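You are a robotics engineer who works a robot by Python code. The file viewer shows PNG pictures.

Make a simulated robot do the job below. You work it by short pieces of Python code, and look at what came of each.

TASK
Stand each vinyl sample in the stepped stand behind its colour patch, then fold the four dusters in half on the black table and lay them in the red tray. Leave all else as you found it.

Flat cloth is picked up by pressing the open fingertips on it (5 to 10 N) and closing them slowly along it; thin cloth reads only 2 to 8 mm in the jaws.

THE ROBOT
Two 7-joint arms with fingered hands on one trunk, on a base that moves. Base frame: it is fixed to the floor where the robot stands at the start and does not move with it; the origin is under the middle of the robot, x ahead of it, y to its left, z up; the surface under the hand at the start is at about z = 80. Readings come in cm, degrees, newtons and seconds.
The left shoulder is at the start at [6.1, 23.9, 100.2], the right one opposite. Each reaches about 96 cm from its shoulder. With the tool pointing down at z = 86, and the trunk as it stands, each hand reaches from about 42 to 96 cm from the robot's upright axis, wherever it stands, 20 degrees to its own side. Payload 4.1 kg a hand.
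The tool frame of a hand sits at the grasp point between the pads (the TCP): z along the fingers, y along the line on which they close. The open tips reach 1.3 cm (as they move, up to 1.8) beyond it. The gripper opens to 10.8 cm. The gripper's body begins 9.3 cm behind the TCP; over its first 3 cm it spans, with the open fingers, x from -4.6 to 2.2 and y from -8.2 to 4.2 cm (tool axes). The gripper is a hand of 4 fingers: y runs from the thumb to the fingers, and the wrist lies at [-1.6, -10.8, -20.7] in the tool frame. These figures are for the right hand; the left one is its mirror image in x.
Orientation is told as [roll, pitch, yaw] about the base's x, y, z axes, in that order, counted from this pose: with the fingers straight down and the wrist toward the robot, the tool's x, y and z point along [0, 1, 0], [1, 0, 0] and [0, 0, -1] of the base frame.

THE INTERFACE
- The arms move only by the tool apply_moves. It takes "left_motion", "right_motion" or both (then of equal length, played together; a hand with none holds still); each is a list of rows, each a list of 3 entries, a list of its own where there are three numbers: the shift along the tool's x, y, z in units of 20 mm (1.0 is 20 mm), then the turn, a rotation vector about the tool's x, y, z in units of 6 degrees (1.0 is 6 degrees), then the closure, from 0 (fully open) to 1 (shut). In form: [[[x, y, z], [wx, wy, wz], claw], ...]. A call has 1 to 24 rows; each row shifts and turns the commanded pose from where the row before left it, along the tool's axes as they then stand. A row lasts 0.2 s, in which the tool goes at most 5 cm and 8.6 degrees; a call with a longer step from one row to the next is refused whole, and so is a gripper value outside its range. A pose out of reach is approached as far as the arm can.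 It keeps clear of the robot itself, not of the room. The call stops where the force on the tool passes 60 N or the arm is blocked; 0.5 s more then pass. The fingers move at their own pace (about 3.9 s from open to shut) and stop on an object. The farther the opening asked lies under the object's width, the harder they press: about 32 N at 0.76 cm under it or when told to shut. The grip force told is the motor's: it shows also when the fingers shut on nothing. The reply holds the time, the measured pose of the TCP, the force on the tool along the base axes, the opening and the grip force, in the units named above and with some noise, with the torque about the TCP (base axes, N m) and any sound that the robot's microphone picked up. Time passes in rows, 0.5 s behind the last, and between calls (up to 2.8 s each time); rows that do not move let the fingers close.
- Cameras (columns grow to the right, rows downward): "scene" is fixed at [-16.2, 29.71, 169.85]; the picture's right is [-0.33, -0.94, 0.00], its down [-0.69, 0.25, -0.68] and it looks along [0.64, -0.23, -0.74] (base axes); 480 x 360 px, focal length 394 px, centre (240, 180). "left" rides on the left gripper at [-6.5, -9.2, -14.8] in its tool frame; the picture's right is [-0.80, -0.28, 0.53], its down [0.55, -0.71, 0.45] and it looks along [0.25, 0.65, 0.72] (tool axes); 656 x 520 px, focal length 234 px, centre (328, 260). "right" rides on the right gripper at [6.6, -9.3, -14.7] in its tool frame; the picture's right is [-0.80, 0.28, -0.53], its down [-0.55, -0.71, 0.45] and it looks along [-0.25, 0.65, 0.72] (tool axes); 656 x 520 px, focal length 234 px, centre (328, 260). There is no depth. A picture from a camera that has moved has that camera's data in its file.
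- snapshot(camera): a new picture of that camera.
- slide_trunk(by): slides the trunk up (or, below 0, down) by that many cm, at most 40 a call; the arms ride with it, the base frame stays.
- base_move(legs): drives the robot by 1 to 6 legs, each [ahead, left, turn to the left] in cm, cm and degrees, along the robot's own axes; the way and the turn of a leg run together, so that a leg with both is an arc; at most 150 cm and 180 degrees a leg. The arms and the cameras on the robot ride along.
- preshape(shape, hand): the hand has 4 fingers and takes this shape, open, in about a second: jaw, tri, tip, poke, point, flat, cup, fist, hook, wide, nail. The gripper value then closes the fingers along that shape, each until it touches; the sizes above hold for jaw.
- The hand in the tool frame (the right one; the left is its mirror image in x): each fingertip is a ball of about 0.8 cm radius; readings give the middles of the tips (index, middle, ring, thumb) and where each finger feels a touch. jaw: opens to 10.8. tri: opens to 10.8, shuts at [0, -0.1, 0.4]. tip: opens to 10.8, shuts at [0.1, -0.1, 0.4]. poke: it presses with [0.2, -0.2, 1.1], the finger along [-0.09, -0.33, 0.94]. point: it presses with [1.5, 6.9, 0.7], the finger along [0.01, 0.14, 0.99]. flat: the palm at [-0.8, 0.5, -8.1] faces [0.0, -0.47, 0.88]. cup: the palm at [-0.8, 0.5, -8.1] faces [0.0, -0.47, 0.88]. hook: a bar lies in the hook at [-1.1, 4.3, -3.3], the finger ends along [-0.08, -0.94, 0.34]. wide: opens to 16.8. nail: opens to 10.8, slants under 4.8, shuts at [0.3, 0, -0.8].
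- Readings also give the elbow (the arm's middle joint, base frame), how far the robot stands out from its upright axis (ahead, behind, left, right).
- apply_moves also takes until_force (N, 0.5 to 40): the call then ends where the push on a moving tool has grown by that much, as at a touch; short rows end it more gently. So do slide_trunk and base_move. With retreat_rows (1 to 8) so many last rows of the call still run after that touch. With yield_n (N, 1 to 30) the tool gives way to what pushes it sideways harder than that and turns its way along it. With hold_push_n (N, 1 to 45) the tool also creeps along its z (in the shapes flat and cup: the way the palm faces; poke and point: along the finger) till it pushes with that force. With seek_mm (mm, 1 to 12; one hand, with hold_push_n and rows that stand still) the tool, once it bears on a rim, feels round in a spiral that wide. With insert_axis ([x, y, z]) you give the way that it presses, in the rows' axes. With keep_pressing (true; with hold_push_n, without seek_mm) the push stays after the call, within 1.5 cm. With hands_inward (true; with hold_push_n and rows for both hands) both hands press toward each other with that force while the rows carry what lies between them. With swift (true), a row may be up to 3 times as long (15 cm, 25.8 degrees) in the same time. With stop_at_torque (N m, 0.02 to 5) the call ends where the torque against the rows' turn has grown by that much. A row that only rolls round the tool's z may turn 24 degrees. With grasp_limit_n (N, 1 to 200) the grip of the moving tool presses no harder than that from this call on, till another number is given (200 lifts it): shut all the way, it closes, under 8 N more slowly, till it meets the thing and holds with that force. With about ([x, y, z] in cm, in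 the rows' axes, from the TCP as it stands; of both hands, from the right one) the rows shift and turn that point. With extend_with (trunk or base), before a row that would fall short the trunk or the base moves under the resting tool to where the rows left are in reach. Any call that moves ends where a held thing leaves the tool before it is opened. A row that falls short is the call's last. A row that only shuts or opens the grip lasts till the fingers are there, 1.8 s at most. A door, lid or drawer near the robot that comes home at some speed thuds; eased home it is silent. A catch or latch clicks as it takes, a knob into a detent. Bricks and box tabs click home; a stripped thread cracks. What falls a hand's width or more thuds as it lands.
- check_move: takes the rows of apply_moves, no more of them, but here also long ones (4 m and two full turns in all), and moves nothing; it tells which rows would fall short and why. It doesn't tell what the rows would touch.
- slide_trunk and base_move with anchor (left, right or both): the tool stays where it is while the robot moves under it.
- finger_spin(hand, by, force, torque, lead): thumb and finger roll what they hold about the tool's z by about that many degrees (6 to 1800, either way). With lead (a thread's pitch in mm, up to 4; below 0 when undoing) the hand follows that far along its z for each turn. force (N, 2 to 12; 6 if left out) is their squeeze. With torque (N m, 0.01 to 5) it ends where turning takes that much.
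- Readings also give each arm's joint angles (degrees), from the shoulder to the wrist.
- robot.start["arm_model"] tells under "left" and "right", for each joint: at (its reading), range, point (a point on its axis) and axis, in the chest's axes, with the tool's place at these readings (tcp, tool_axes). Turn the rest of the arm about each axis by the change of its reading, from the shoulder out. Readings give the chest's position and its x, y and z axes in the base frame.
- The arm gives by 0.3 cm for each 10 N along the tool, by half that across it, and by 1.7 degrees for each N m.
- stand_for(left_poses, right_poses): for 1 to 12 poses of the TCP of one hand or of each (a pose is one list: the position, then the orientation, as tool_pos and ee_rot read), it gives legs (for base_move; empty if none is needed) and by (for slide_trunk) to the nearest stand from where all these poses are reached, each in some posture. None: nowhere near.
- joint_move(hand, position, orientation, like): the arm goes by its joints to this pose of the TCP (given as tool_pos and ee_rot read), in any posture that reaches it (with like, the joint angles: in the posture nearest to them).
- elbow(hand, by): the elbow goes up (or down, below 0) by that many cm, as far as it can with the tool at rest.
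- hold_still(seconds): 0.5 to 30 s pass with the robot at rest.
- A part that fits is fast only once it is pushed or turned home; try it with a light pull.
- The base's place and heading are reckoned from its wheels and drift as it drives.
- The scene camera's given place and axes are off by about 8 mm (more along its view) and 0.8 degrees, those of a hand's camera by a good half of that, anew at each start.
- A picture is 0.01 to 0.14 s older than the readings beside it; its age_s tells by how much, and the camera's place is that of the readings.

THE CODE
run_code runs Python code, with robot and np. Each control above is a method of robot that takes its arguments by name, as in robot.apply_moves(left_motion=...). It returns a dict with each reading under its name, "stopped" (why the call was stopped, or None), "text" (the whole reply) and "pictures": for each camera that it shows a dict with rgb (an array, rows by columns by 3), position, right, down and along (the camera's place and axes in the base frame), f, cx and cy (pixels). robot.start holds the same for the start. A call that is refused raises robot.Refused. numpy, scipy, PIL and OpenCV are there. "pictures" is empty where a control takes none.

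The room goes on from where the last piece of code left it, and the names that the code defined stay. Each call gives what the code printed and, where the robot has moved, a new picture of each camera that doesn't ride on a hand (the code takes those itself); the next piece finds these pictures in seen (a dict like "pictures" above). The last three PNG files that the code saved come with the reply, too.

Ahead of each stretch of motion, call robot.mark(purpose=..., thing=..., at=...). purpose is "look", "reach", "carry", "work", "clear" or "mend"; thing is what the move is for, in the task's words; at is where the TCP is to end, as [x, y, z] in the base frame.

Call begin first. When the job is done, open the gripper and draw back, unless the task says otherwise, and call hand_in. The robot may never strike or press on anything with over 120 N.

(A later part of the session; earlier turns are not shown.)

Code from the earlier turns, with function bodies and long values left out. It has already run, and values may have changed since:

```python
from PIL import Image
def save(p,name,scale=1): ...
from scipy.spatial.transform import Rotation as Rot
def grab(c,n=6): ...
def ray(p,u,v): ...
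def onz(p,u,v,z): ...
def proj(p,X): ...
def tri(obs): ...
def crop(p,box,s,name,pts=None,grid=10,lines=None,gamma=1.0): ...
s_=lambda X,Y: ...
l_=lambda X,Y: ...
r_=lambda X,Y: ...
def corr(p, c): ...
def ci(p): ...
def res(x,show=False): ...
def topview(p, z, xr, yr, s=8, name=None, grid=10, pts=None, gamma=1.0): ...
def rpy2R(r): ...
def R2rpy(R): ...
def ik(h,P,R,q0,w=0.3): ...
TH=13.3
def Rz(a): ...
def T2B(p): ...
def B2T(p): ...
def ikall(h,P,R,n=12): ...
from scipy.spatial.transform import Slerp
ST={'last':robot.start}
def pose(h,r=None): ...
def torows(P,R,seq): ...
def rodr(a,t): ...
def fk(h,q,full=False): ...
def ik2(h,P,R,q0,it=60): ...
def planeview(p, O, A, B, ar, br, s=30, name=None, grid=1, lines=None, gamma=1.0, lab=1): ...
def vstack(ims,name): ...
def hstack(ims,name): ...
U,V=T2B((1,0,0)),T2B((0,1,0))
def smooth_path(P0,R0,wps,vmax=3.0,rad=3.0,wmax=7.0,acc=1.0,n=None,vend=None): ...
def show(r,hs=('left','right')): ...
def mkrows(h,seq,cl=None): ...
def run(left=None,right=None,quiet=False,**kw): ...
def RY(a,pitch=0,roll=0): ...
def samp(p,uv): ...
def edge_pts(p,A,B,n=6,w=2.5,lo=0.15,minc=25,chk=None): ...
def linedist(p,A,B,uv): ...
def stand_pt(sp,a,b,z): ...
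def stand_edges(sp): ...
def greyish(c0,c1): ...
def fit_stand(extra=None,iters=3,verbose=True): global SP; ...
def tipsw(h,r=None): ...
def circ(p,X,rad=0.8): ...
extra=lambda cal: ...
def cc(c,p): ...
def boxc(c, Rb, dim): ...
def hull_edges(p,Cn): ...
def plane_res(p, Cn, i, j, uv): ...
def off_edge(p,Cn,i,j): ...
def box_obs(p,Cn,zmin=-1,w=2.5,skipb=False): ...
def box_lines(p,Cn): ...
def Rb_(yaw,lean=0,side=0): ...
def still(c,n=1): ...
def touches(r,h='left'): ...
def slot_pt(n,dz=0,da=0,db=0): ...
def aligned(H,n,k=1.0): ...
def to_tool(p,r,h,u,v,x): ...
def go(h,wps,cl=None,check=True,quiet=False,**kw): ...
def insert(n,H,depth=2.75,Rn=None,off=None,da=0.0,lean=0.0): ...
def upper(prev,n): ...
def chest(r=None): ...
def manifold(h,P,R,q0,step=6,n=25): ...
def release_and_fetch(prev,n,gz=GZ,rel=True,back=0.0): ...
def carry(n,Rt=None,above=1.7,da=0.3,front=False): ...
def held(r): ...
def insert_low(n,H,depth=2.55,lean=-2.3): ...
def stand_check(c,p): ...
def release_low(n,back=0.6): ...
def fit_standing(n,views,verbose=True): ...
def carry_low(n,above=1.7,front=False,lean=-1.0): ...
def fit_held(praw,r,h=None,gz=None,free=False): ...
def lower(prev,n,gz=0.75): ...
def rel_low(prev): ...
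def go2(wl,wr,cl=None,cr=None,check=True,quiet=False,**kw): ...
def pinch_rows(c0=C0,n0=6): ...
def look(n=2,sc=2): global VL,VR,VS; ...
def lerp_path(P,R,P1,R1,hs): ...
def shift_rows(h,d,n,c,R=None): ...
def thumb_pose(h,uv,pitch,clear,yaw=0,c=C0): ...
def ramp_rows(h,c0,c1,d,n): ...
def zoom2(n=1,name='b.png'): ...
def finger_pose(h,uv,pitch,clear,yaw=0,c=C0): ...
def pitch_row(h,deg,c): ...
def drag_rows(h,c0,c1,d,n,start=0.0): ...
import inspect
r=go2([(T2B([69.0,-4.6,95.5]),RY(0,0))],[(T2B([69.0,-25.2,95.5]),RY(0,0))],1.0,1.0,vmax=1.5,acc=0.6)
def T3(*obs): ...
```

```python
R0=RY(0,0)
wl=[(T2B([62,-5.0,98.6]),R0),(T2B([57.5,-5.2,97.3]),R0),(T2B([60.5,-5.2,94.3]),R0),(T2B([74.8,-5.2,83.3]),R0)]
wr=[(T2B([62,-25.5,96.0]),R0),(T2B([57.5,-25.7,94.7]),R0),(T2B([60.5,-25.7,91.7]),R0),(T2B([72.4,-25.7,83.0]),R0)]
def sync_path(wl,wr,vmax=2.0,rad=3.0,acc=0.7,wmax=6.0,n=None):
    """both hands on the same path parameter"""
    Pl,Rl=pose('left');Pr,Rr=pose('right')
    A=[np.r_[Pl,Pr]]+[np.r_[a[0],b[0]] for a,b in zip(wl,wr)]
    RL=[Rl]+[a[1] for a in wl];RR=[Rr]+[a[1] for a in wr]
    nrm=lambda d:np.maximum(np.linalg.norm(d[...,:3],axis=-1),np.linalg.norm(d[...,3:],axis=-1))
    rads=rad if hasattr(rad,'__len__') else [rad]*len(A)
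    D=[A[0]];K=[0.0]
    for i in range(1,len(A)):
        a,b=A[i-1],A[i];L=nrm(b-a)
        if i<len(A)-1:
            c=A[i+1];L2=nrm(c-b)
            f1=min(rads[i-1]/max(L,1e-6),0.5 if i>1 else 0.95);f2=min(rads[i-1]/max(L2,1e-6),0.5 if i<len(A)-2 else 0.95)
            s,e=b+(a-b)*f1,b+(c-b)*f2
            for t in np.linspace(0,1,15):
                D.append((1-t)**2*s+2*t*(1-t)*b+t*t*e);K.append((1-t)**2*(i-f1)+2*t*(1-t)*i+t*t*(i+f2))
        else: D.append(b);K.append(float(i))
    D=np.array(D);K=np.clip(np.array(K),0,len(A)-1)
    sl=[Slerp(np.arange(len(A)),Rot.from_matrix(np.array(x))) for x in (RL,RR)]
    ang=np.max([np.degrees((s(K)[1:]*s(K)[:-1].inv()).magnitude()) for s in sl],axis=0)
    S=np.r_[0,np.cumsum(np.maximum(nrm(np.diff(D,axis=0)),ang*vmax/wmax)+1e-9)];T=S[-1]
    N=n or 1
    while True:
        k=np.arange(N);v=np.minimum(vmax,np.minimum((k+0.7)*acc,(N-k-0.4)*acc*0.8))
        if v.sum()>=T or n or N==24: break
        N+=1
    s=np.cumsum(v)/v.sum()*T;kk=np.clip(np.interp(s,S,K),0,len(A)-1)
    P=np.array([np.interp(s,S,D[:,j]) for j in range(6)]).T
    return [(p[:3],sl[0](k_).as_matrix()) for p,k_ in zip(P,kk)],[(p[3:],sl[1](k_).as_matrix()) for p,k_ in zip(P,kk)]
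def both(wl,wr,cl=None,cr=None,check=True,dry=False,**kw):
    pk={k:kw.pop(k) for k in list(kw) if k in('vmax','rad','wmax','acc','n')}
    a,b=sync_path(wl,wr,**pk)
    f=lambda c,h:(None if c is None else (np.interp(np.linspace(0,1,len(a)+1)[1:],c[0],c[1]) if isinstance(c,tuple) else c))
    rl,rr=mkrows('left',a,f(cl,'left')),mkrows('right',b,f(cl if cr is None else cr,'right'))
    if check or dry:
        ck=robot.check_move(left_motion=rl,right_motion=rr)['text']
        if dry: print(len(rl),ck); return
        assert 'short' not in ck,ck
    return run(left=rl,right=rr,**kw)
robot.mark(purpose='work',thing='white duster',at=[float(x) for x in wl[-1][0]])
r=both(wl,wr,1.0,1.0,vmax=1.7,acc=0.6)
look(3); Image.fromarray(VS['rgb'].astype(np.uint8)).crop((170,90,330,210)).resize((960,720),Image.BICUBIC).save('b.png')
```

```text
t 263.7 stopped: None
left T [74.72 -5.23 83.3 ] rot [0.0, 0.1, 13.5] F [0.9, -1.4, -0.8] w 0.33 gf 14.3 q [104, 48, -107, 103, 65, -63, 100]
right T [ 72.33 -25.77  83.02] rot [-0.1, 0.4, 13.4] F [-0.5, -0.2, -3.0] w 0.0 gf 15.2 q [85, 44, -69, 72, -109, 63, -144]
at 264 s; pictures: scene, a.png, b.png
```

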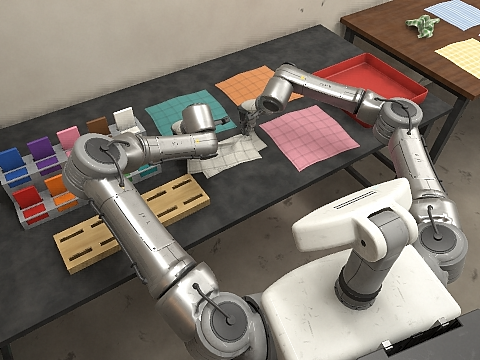

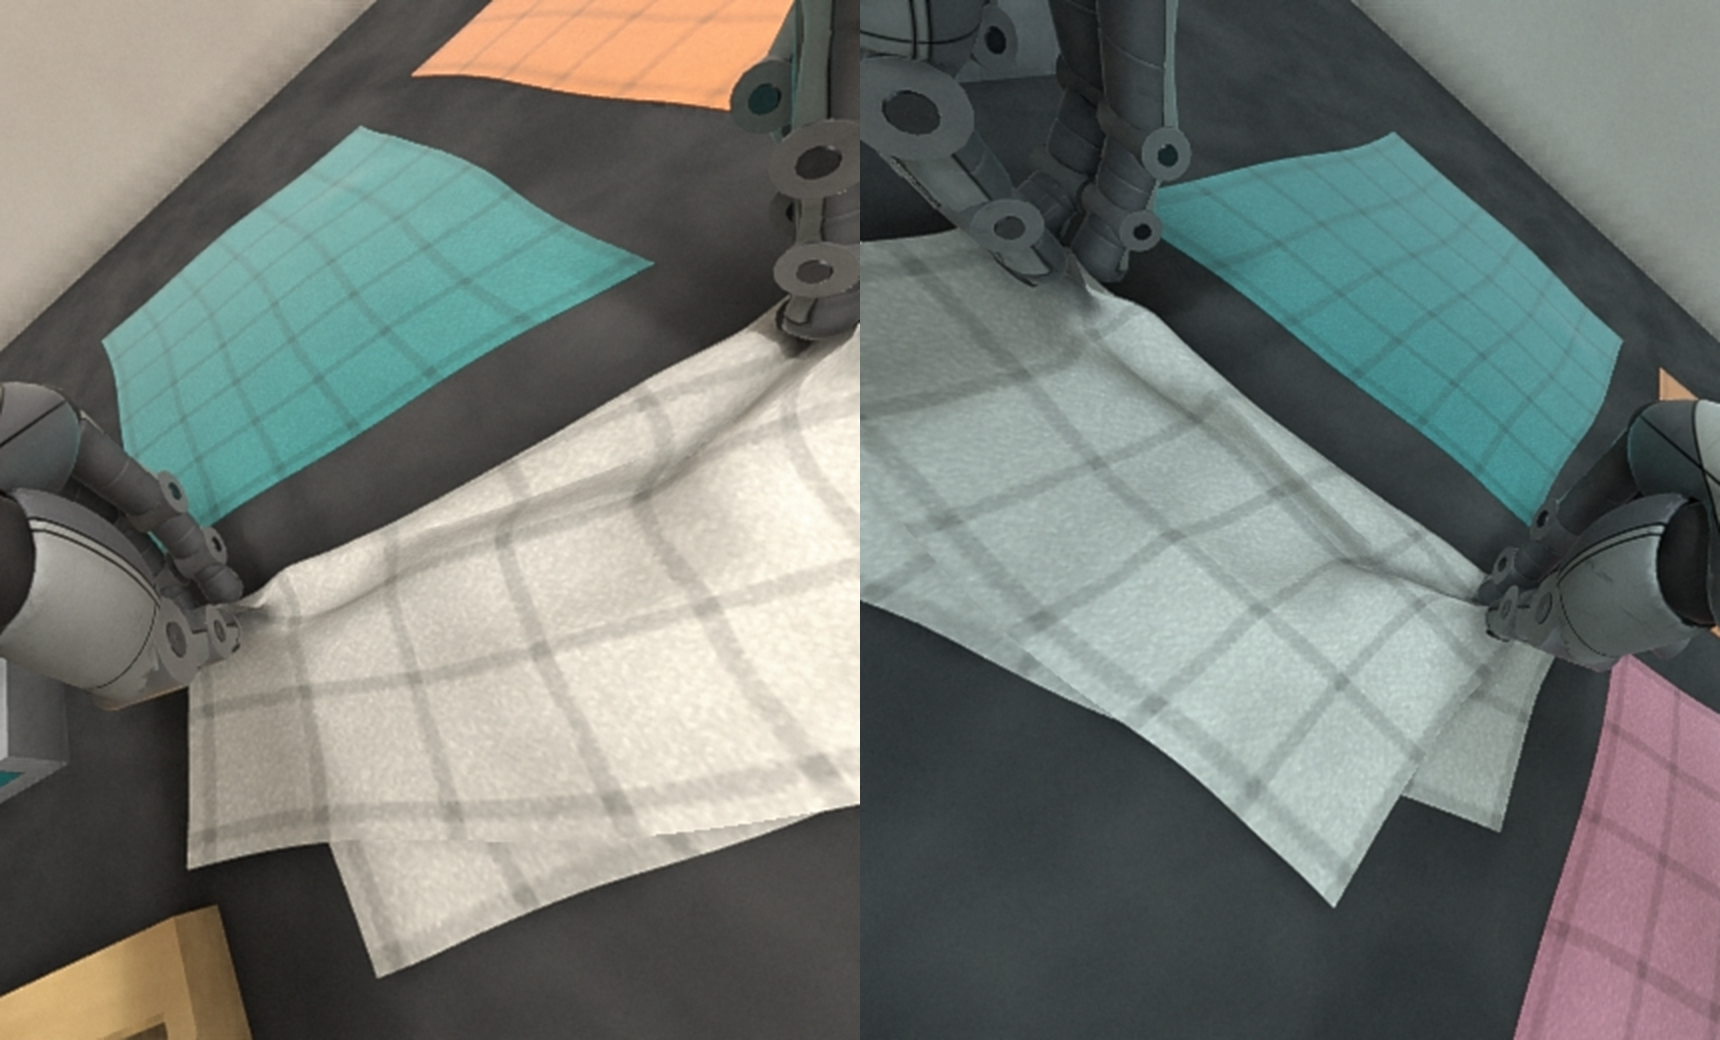

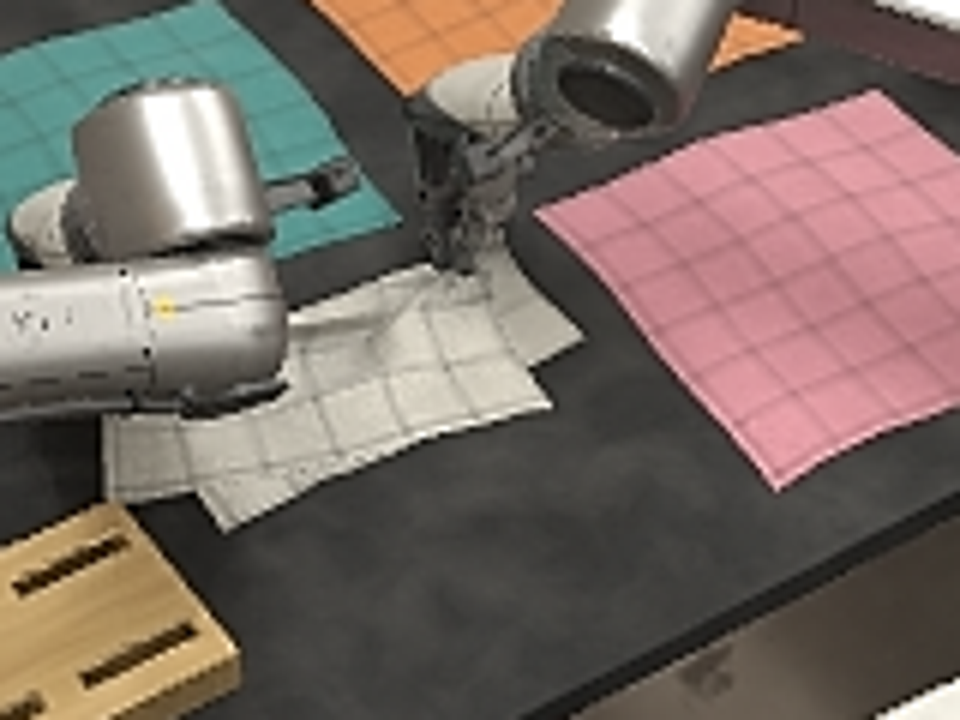

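```python
print('top NL',T3((VL,320,434.5),(VS,188.3,173.7)),B2T(onz(VL,320,434.5,80.5)))
print('bot FL',T3((VL,415.5,488.5),(VS,207.8,178.5)),B2T(onz(VL,415.5,488.5,80.15)))
print('top NR',T3((VR,237.5,453.5),(VS,262,157.7)),B2T(onz(VR,237.5,453.5,80.3)))
print('bot FR',T3((VR,320.5,415.5),(VS,267.3,146.3)),B2T(onz(VR,320.5,415.5,80.15)))
def pv2(ur,vr,z=80.3,s=24,name='a.png',g=2):
    ims=[planeview(p,(0,0,z),U,V,ur,vr,s,None,g) for p in (VL,VR)]
    vstack(ims,name)
pv2((56,80),(-34,2))
```

```text
top NL (array([67.93, -0.63, 81.2 ]), [array([0.6, 0.5]), array([-0.1, -0.1])]) [68.06775676 -0.12304353 80.5       ]
bot FL (array([63.9 , -5.17, 79.99]), [array([0.3, 0.2]), array([-0.1, -0. ])]) [63.93116023 -5.21137235 80.15      ]
top NR (array([ 61.92, -24.37,  80.41]), [array([-0.7, -0.8]), array([ 0.2, -0.1])]) [ 61.89147817 -24.46173534  80.3       ]
bot FR (array([ 65.59, -29.21,  80.15]), [array([-1. , -0.6]), array([ 0.2, -0.2])]) [ 65.58409521 -29.31207632  80.15      ]
at 264 s; pictures: a.png
```

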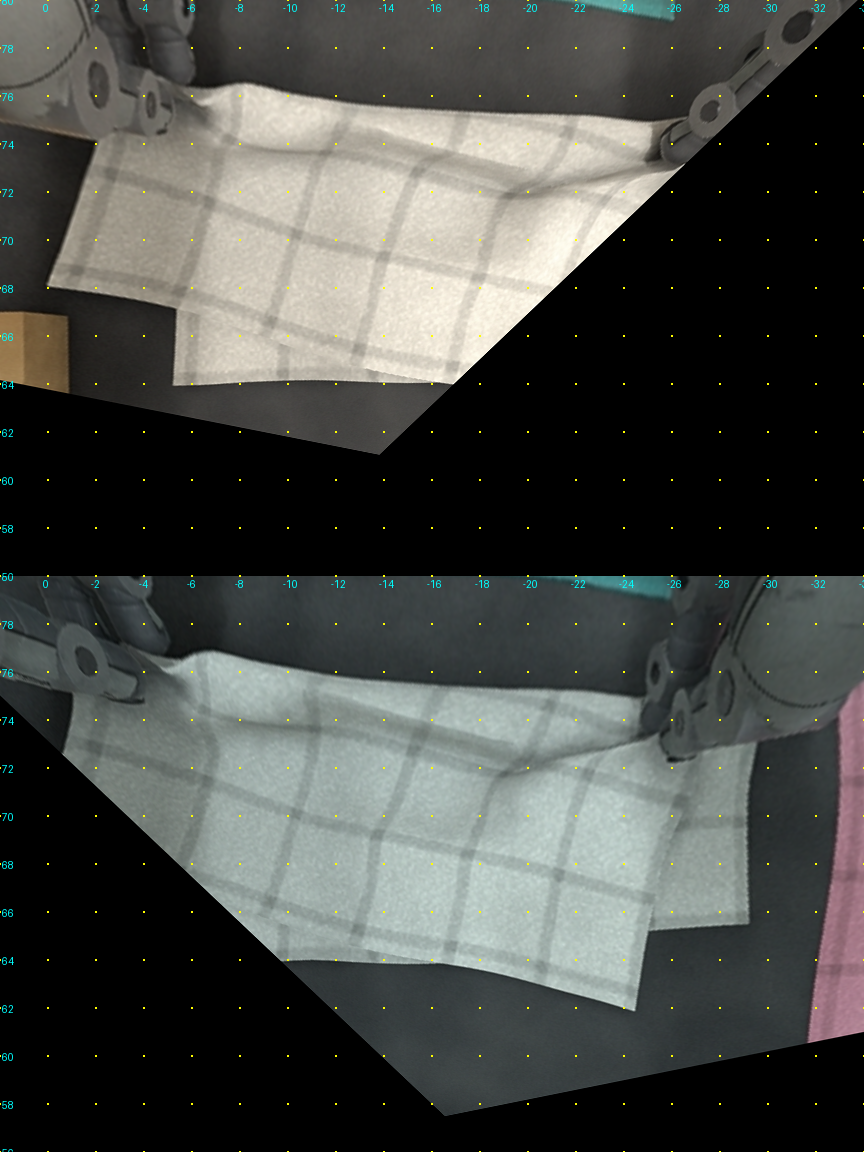

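```python
wl=[(T2B([72.2,-7.1,83.2]),RY(5,0)),(T2B([71.7,-7.45,82.1]),RY(6,0))]
wr=[(T2B([75.2,-27.1,83.0]),RY(5,0)),(T2B([75.9,-27.35,82.1]),RY(6,0))]
robot.mark(purpose='work',thing='white duster',at=[float(x) for x in wl[-1][0]])
r=both(wl,wr,1.0,1.0,vmax=0.9,acc=0.4,rad=1.0)
look(3); pv2((56,82),(-34,2),name='b.png')
```

```text
t 265.6 stopped: None
left T [71.72 -7.45 82.16] rot [0.0, -0.1, 18.9] F [0.2, 0.4, 0.8] w 0.33 gf 15.1 q [105, 44, -107, 106, 65, -68, 110]
right T [ 75.96 -27.34  82.32] rot [0.0, -0.5, 19.5] F [-2.8, -0.1, 3.1] w 0.0 gf 15.1 q [83, 41, -67, 61, -104, 58, -160]
at 266 s; pictures: scene, a.png, b.png
```

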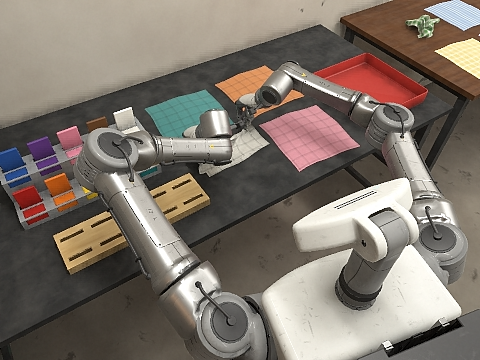

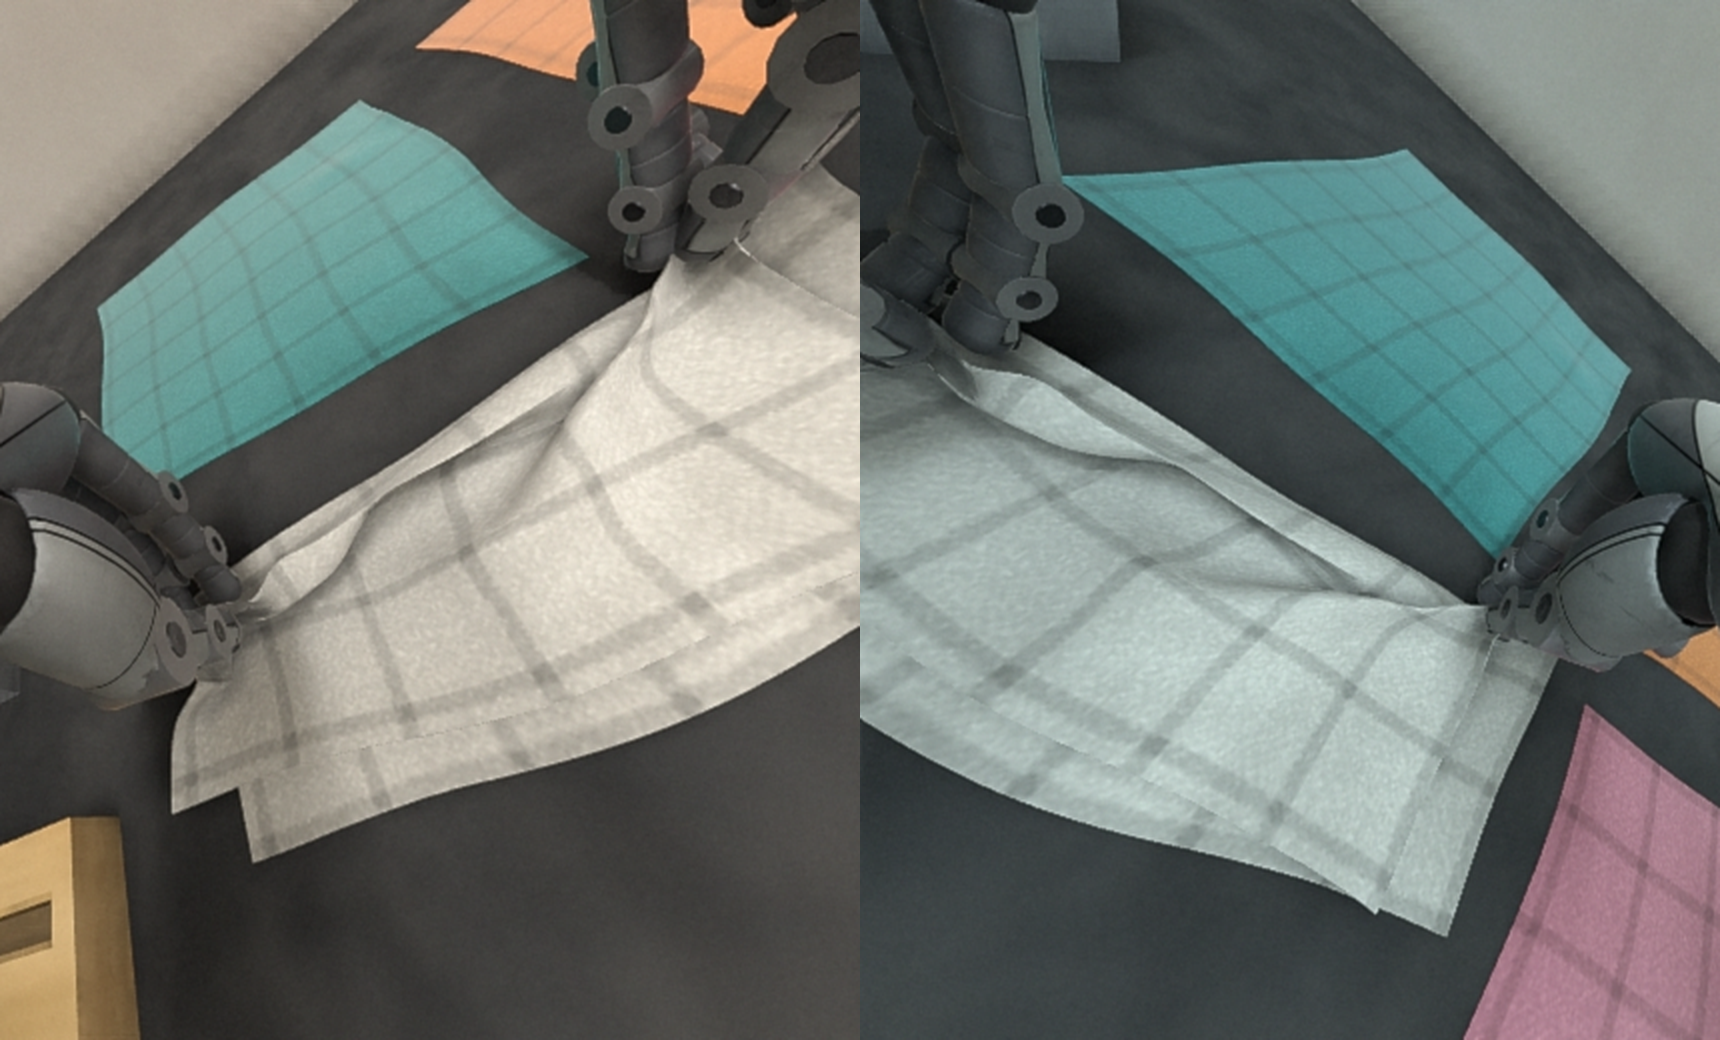

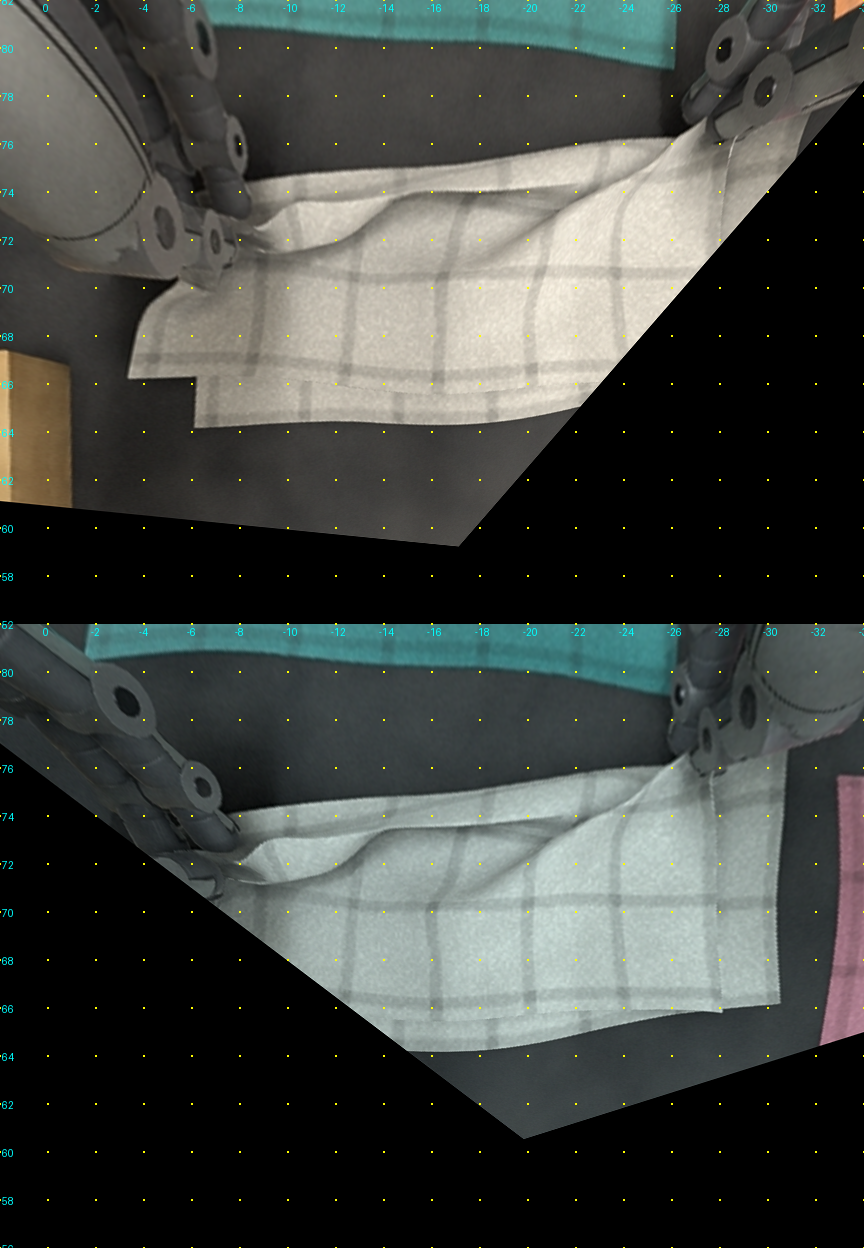

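```python
wl=[(T2B([71.0,-8.3,86.3]),RY(5,0)),(T2B([71.6,-8.7,82.1]),RY(5,0))]
wr=[(T2B([74.8,-28.3,85.0]),RY(3,0)),(T2B([76.0,-28.6,82.1]),RY(3,0))]
robot.mark(purpose='work',thing='white duster',at=[float(x) for x in wl[-1][0]])
r=both(wl,wr,1.0,1.0,vmax=1.0,acc=0.5,rad=0.8)
look(3); pv2((58,82),(-34,0),name='b.png')
```

```text
t 268.1 stopped: None
left T [71.64 -8.78 82.06] rot [-0.1, 0.0, 18.4] F [-0.7, -1.9, 2.2] w 0.33 gf 14.7 q [105, 43, -106, 104, 65, -68, 110]
right T [ 75.97 -28.7   81.85] rot [0.0, 0.2, 16.4] F [-1.7, -0.3, -0.3] w 0.0 gf 15.1 q [83, 41, -68, 61, -105, 59, -158]
at 268 s; pictures: scene, a.png, b.png
```

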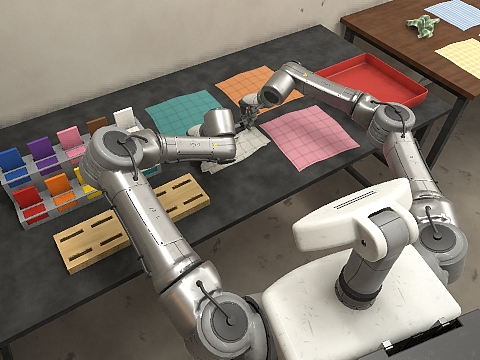

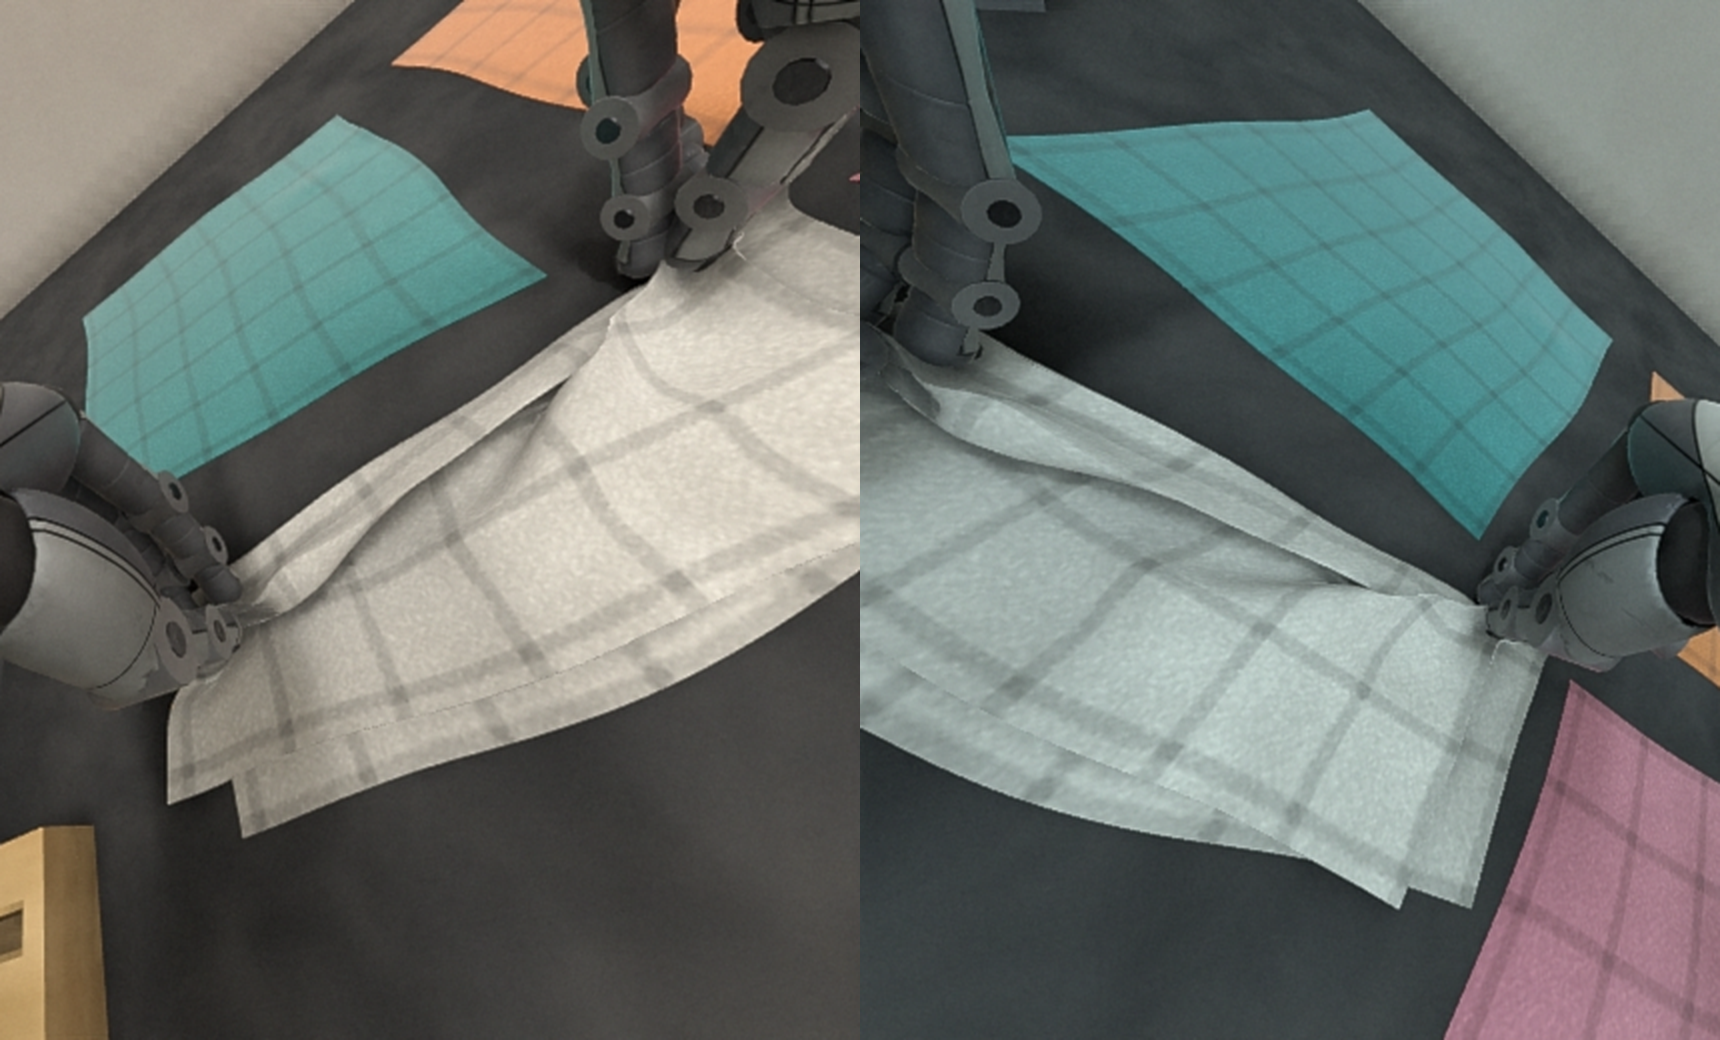

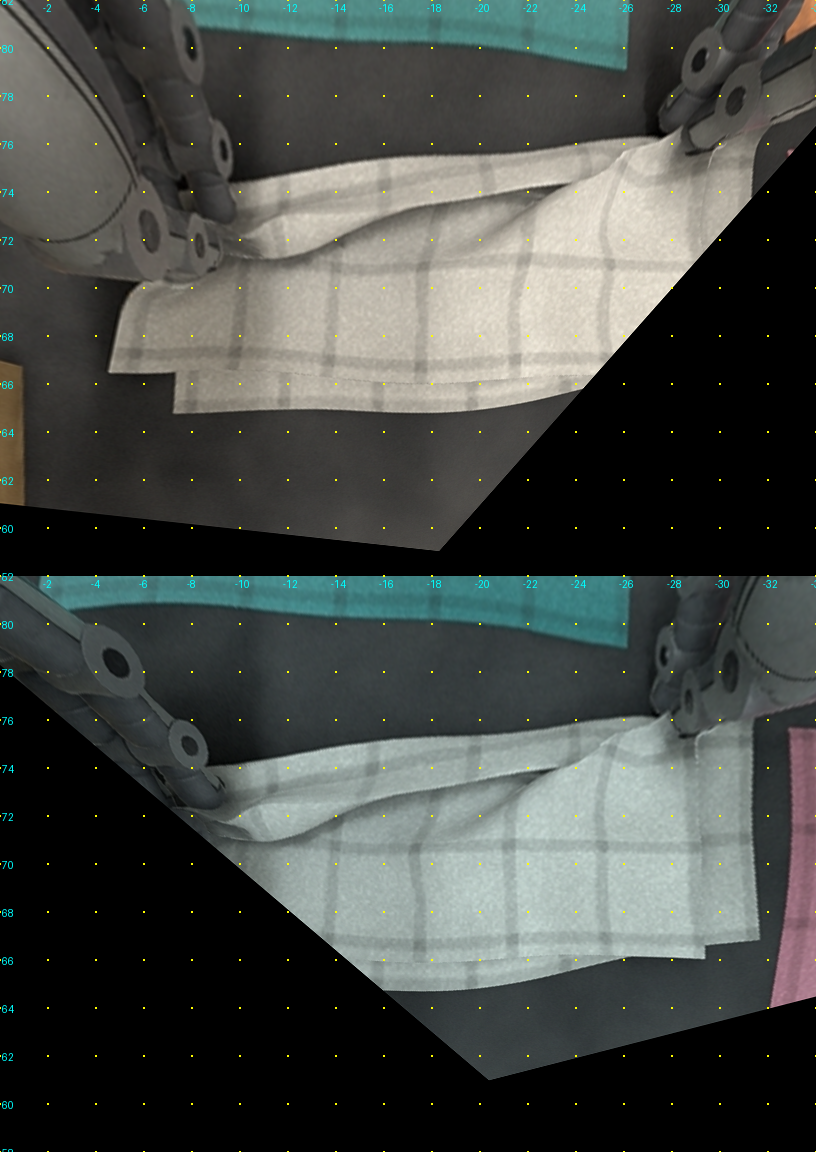

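```python
def rel2B(p,r=None):
    x,y,h=(r or ST['last'])['robot x, y, heading']
    return np.array([x,y,0])+Rz(h)@np.array(p,float)
hd=ST['last']['robot x, y, heading'][2]
Rr=RY(hd-TH,0)
wl=[(T2B([68.5,-9.5,92]),RY(2,0)),(rel2B([66,-7.7,103]),Rr)]
wr=[(T2B([70.5,-29.9,90.5]),RY(1,0)),(rel2B([66,-28.2,100.7]),Rr)]
print(B2T(wl[-1][0]),B2T(wr[-1][0]))
both(wl,wr,1.0,1.0,vmax=2.2,acc=0.6,rad=5,dry=True)
a,b=sync_path(wl,wr,vmax=2.2,acc=0.6,rad=5)
print([round(float(np.linalg.norm(x[0]-y[0])),1) for x,y in zip(a,b)])
tgt=T2B([2,-62,0]); print(tgt)
print(ST['last']['text'])
```

```text
[ 62.55714861 -22.9980903  103.        ] [ 57.841129  -42.9482572 100.7      ]
18 every row is in reach
left fingertips at the last pose, as now bent (base frame): [[67.1, -8.8, 102.6], [66.8, -6.9, 102.7], [65.6, -5.2, 110.1], [65.5, -8.1, 102.8]]
right fingertips at the last pose, as now bent (base frame): [[66.9, -27.4, 100.1], [67.4, -29.3, 100.5], [65.7, -31.0, 107.8], [66.0, -28.1, 100.4]]
[20.4, 20.4, 20.4, 20.4, 20.5, 20.5, 20.4, 20.4, 20.3, 20.3, 20.3, 20.3, 20.4, 20.4, 20.5, 20.6, 20.6, 20.6]
[ 16.20944145 -59.87699064   0.        ]
time_s: 268.1
left_tool_pos: [71.74, 7.94, 82.06]
left_ee_rot: [-0.1, 0.0, 18.4]
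left_wrist_force: [-0.7, -1.9, 2.2]
left_wrist_torque: [-0.04, 0.03, 0.21]
left_grip_width: 0.33
left_grip_force: 14.7
left_shape: tri
left_fingertips: [[-0.91, 1.01, 0.42], [1.04, 0.7, 0.32], [2.72, -0.56, -7.08], [-0.26, -0.62, 0.24]]
left_joint angles: [105.1, 43.0, -106.5, 104.3, 65.3, -68.1, 110.2]
left_elbow: [43.9, 33.9, 114.7]
right_tool_pos: [80.53, -10.45, 81.85]
right_ee_rot: [0.0, 0.2, 16.4]
right_wrist_force: [-1.7, -0.3, -0.3]
right_wrist_torque: [0.05, -0.28, 0.0]
right_grip_width: 0.0
right_grip_force: 15.1
right_shape: tri
right_fingertips: [[0.92, 0.81, 0.67], [-1.01, 1.35, 0.19], [-2.66, -0.45, -7.1], [0.18, -0.08, 0.3]]
right_joint angles: [82.9, 41.4, -67.6, 60.8, -104.7, 59.0, -157.5]
right_elbow: [45.1, -36.8, 102.4]
left joints allow a turn about the tool's z of: [60.0, -60.0]
right joints allow a turn about the tool's z of: [90.0, 0.0]
trunk travel left (down, up): [-50.6, 43.4]
robot x, y, heading: [0.17, -0.29, -0.0]
stands out: [87.0, 29.0, 41.0, 44.0]
chest position: [0.53, -0.04, 99.86]
chest axes: [[1.0, -0.0001, -0.0053], [0.0001, 1.0, 0.0004], [0.0053, -0.0004, 1.0]]
at 268 s; pictures: scene
```

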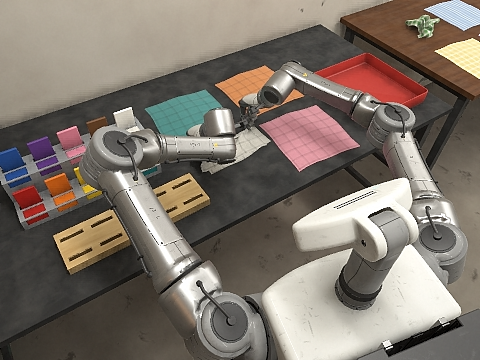

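```python
wl=[(T2B([67.5,-8.3,97.5]),RY(1,0)),(rel2B([66,-7.7,103]),Rr)]
wr=[(T2B([68.5,-28.6,95.3]),RY(0,0)),(rel2B([66,-28.2,100.7]),Rr)]
robot.mark(purpose='carry',thing='white duster',at=[float(x) for x in T2B([68,-69.7,103])])
r=both(wl,wr,1.0,1.0,vmax=2.3,acc=0.6,rad=4)
print(r['left_elbow'],r['right_elbow'],r['stands out'])
if r['stopped'] is None and r['left_grip_width']>0.1:
    r=robot.base_move(legs=[[9.0,-61.0,13.3]]); ST['last']=r; show(r); print(r['robot x, y, heading'],r['stands out'])
look(3)
```

```text
t 273.3 stopped: None
left T [ 62.49 -22.94 102.95] rot [0.0, -0.2, 0.3] F [-0.2, 0.3, -1.5] w 0.33 gf 14.5 q [123, 35, -92, 95, 87, -73, 88]
right T [ 57.78 -42.83 100.72] rot [-0.1, 0.1, -0.2] F [-1.1, -0.1, -2.0] w 0.0 gf 15.2 q [91, 75, -62, 90, -97, 79, -142]
[40.3, 25.1, 125.0] [32.0, -52.2, 112.9] [72.0, 29.0, 32.0, 60.0]
t 277.5 stopped: None
left T [ 67.88 -69.94 102.96] rot [0.0, -0.2, 12.7] F [-0.1, -2.0, 0.3] w 0.33 gf 14.6 q [123, 35, -92, 95, 87, -73, 88]
right T [ 67.57 -90.39 100.74] rot [-0.1, 0.1, 12.1] F [-1.2, 0.4, -1.3] w 0.0 gf 15.4 q [91, 75, -62, 90, -97, 79, -142]
[15.75, -58.97, 12.4] [72.0, 29.0, 32.0, 60.0]
at 278 s; pictures: scene, a.png
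```

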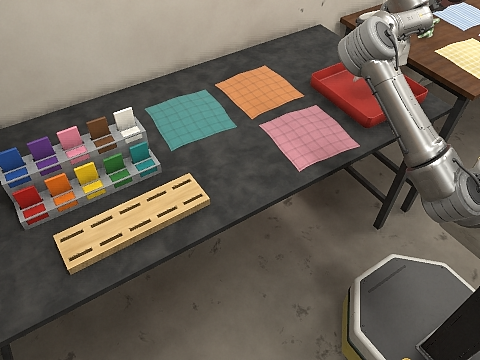

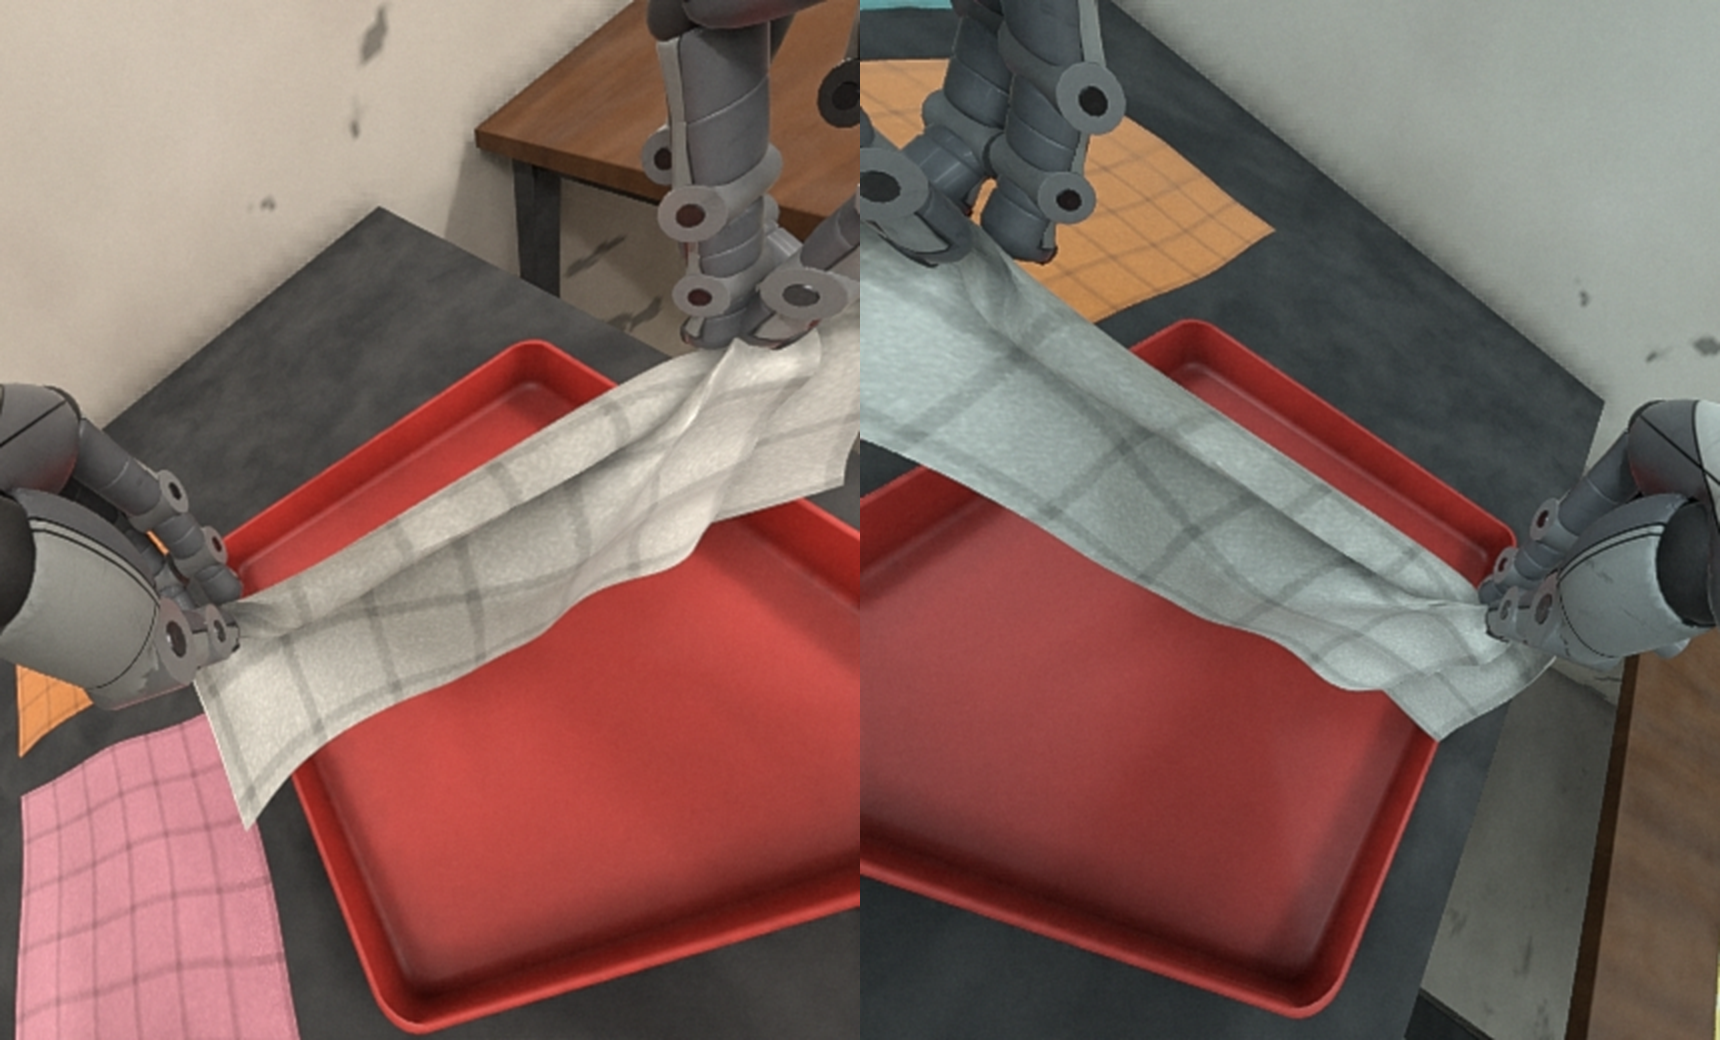

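```python
ims=[[planeview(p,(0,0,z),U,V,(48,92),(-102,-58),14,None,2) for p in (VL,VR)] for z in (84.8,80.4)]
o=Image.new('RGB',(ims[0][0].width*2,ims[0][0].height*2))
for i in range(2):
    for j in range(2): o.paste(ims[i][j],(j*ims[0][0].width,i*ims[0][0].height))
o.save('a.png')
planeview(VL,(0,0,80.2),U,V,(44,84),(-64,-26),20,'b.png',2)
```

```text
at 278 s; pictures: a.png, b.png
```

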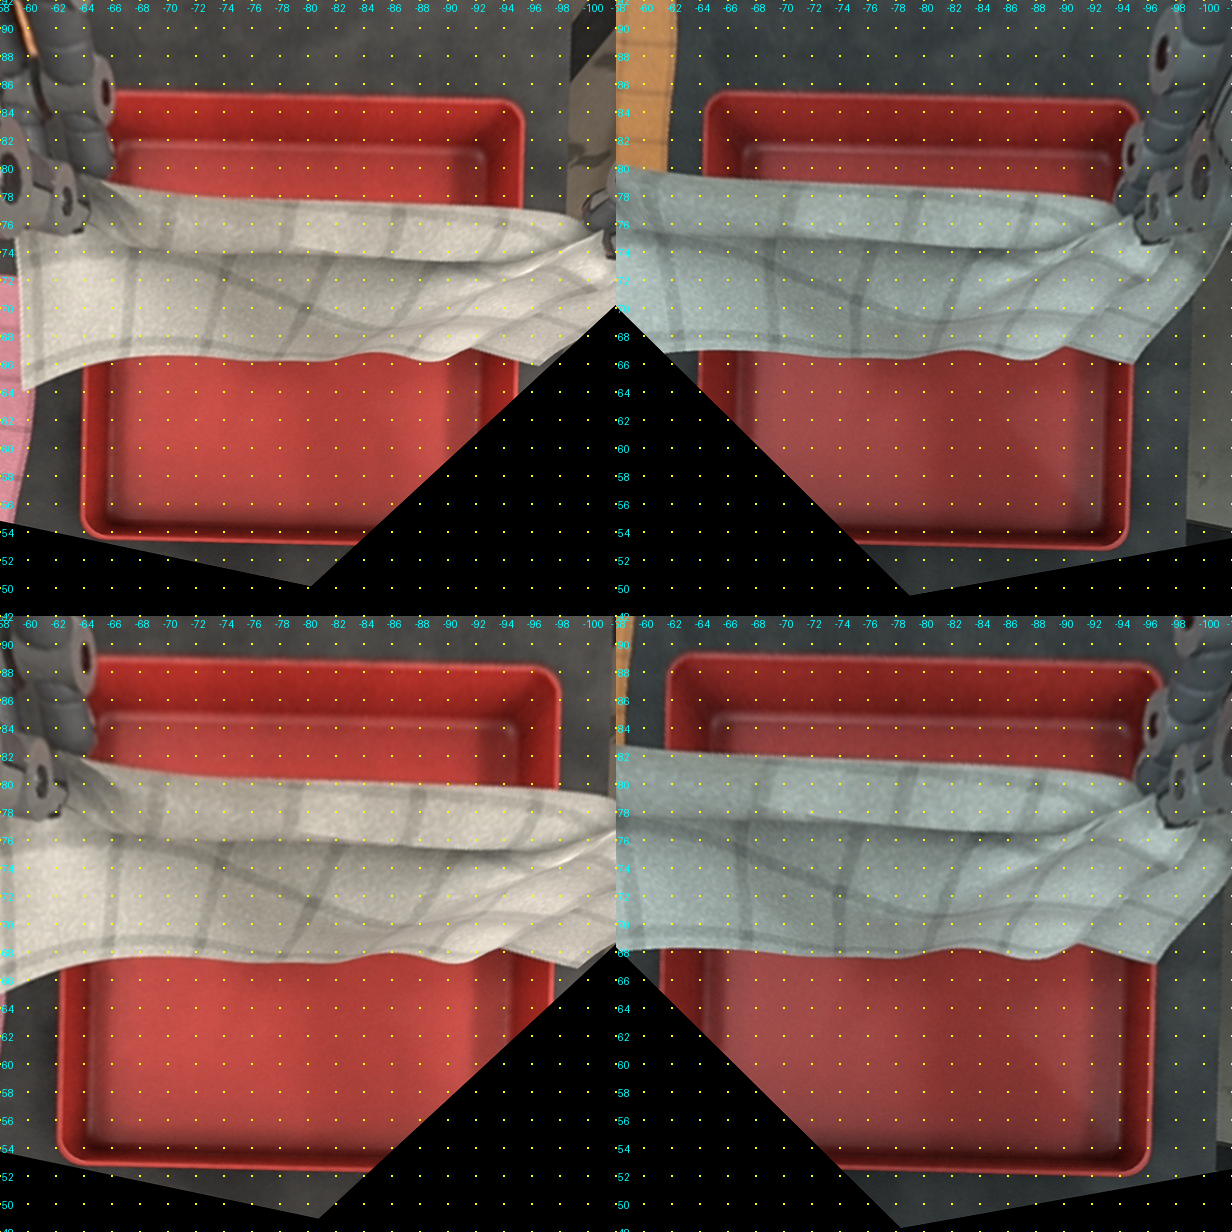

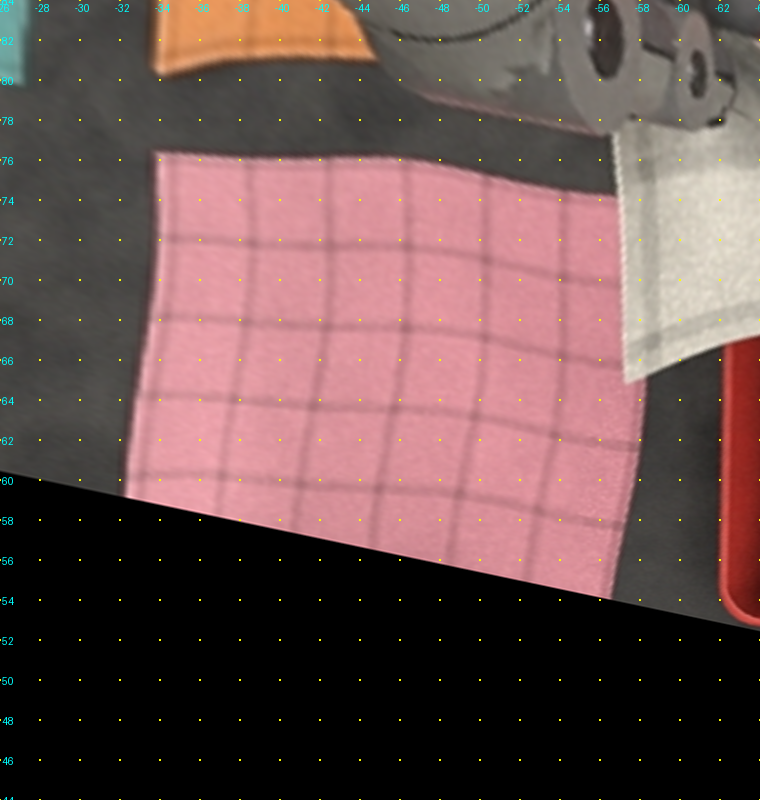

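```python
def lay_away(u0,vL,vR,zL,zR,uL,uR,zeL,zeR,pitch,yaw=-1.0):
    wl=[(T2B([u0+2,vL,zL+4.5]),RY(yaw,2)),(T2B([u0,vL,zL+1.5]),RY(yaw,5)),(T2B([u0+2.5,vL,zL-2]),RY(yaw,10)),(T2B([uL,vL,zeL]),RY(yaw,pitch))]
    wr=[(T2B([u0+2,vR,zR+4.5]),RY(yaw,2)),(T2B([u0,vR,zR+1.5]),RY(yaw,5)),(T2B([u0+2.5,vR,zR-2]),RY(yaw,10)),(T2B([uR,vR,zeR]),RY(yaw,pitch))]
    return wl,wr
for p in (15,22,28):
    wl,wr=lay_away(56.5,-70.2,-90.5,95.6,93.2,71.7,69.7,83.7,83.1,p)
    both(wl,wr,1.0,1.0,vmax=1.9,acc=0.6,rad=3,dry=True)
print({h:[j['range'] for j in robot.start['arm_model'][h]['joints']] for h in('left','right')} if 'joints' in robot.start['arm_model']['left'] else robot.start['arm_model']['left'])
```

```text
21 every row is in reach
left fingertips at the last pose, as now bent (base frame): [[87.0, -52.6, 83.0], [86.3, -50.8, 83.2], [86.7, -49.0, 90.7], [85.4, -52.2, 83.7]]
right fingertips at the last pose, as now bent (base frame): [[89.1, -71.0, 82.3], [90.0, -72.7, 82.6], [90.7, -74.3, 90.0], [88.4, -71.9, 82.8]]
21 every row is in reach
left fingertips at the last pose, as now bent (base frame): [[86.9, -52.6, 83.0], [86.3, -50.8, 83.2], [87.5, -48.8, 90.5], [85.4, -52.2, 83.7]]
right fingertips at the last pose, as now bent (base frame): [[89.0, -71.0, 82.2], [89.9, -72.7, 82.4], [91.5, -74.1, 89.8], [88.4, -71.9, 82.9]]
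21 every row is in reach
left fingertips at the last pose, as now bent (base frame): [[86.9, -52.6, 82.9], [86.2, -50.8, 83.1], [88.2, -48.6, 90.2], [85.4, -52.2, 83.8]]
right fingertips at the last pose, as now bent (base frame): [[88.9, -71.0, 82.2], [89.8, -72.8, 82.3], [92.2, -74.0, 89.5], [88.3, -71.9, 82.9]]
{'at': [-24.87, 87.11, 72.19, 120.61, 99.42, -97.98, 24.37], 'range': [[-66.0, 170.0], [-23.0, 147.0], [-147.0, 147.0], [2.0, 144.0], [-164.0, 164.0], [-115.0, 115.0], [-172.0, 172.0]], 'point': [[6.71, 16.35, 0.09], [5.79, 23.65, 0.29], [4.13, 35.01, 0.08], [2.32, 61.87, 1.96], [9.67, 60.4, 10.04], [26.04, 57.13, 26.41], [29.37, 57.15, 22.04]], 'axis': [[0.0009, -0.9547, -0.2976], [0.9085, 0.1251, -0.3988], [0.1443, -0.9894, 0.0182], [0.7449, 0.0965, -0.6602], [-0.6341, 0.4101, -0.6555], [-0.3266, -0.9105, -0.2537], [-0.6061, -0.0043, 0.7954]], 'slides': [False, False, False, False, False, False, False], 'tcp': [36.97, 55.61, 5.77], 'tool_axes': [[-0.0018, 1.0, 0.004], [1.0, 0.0018, 0.0054], [0.0054, 0.004, -1.0]]}
at 278 s; pictures: scene
```

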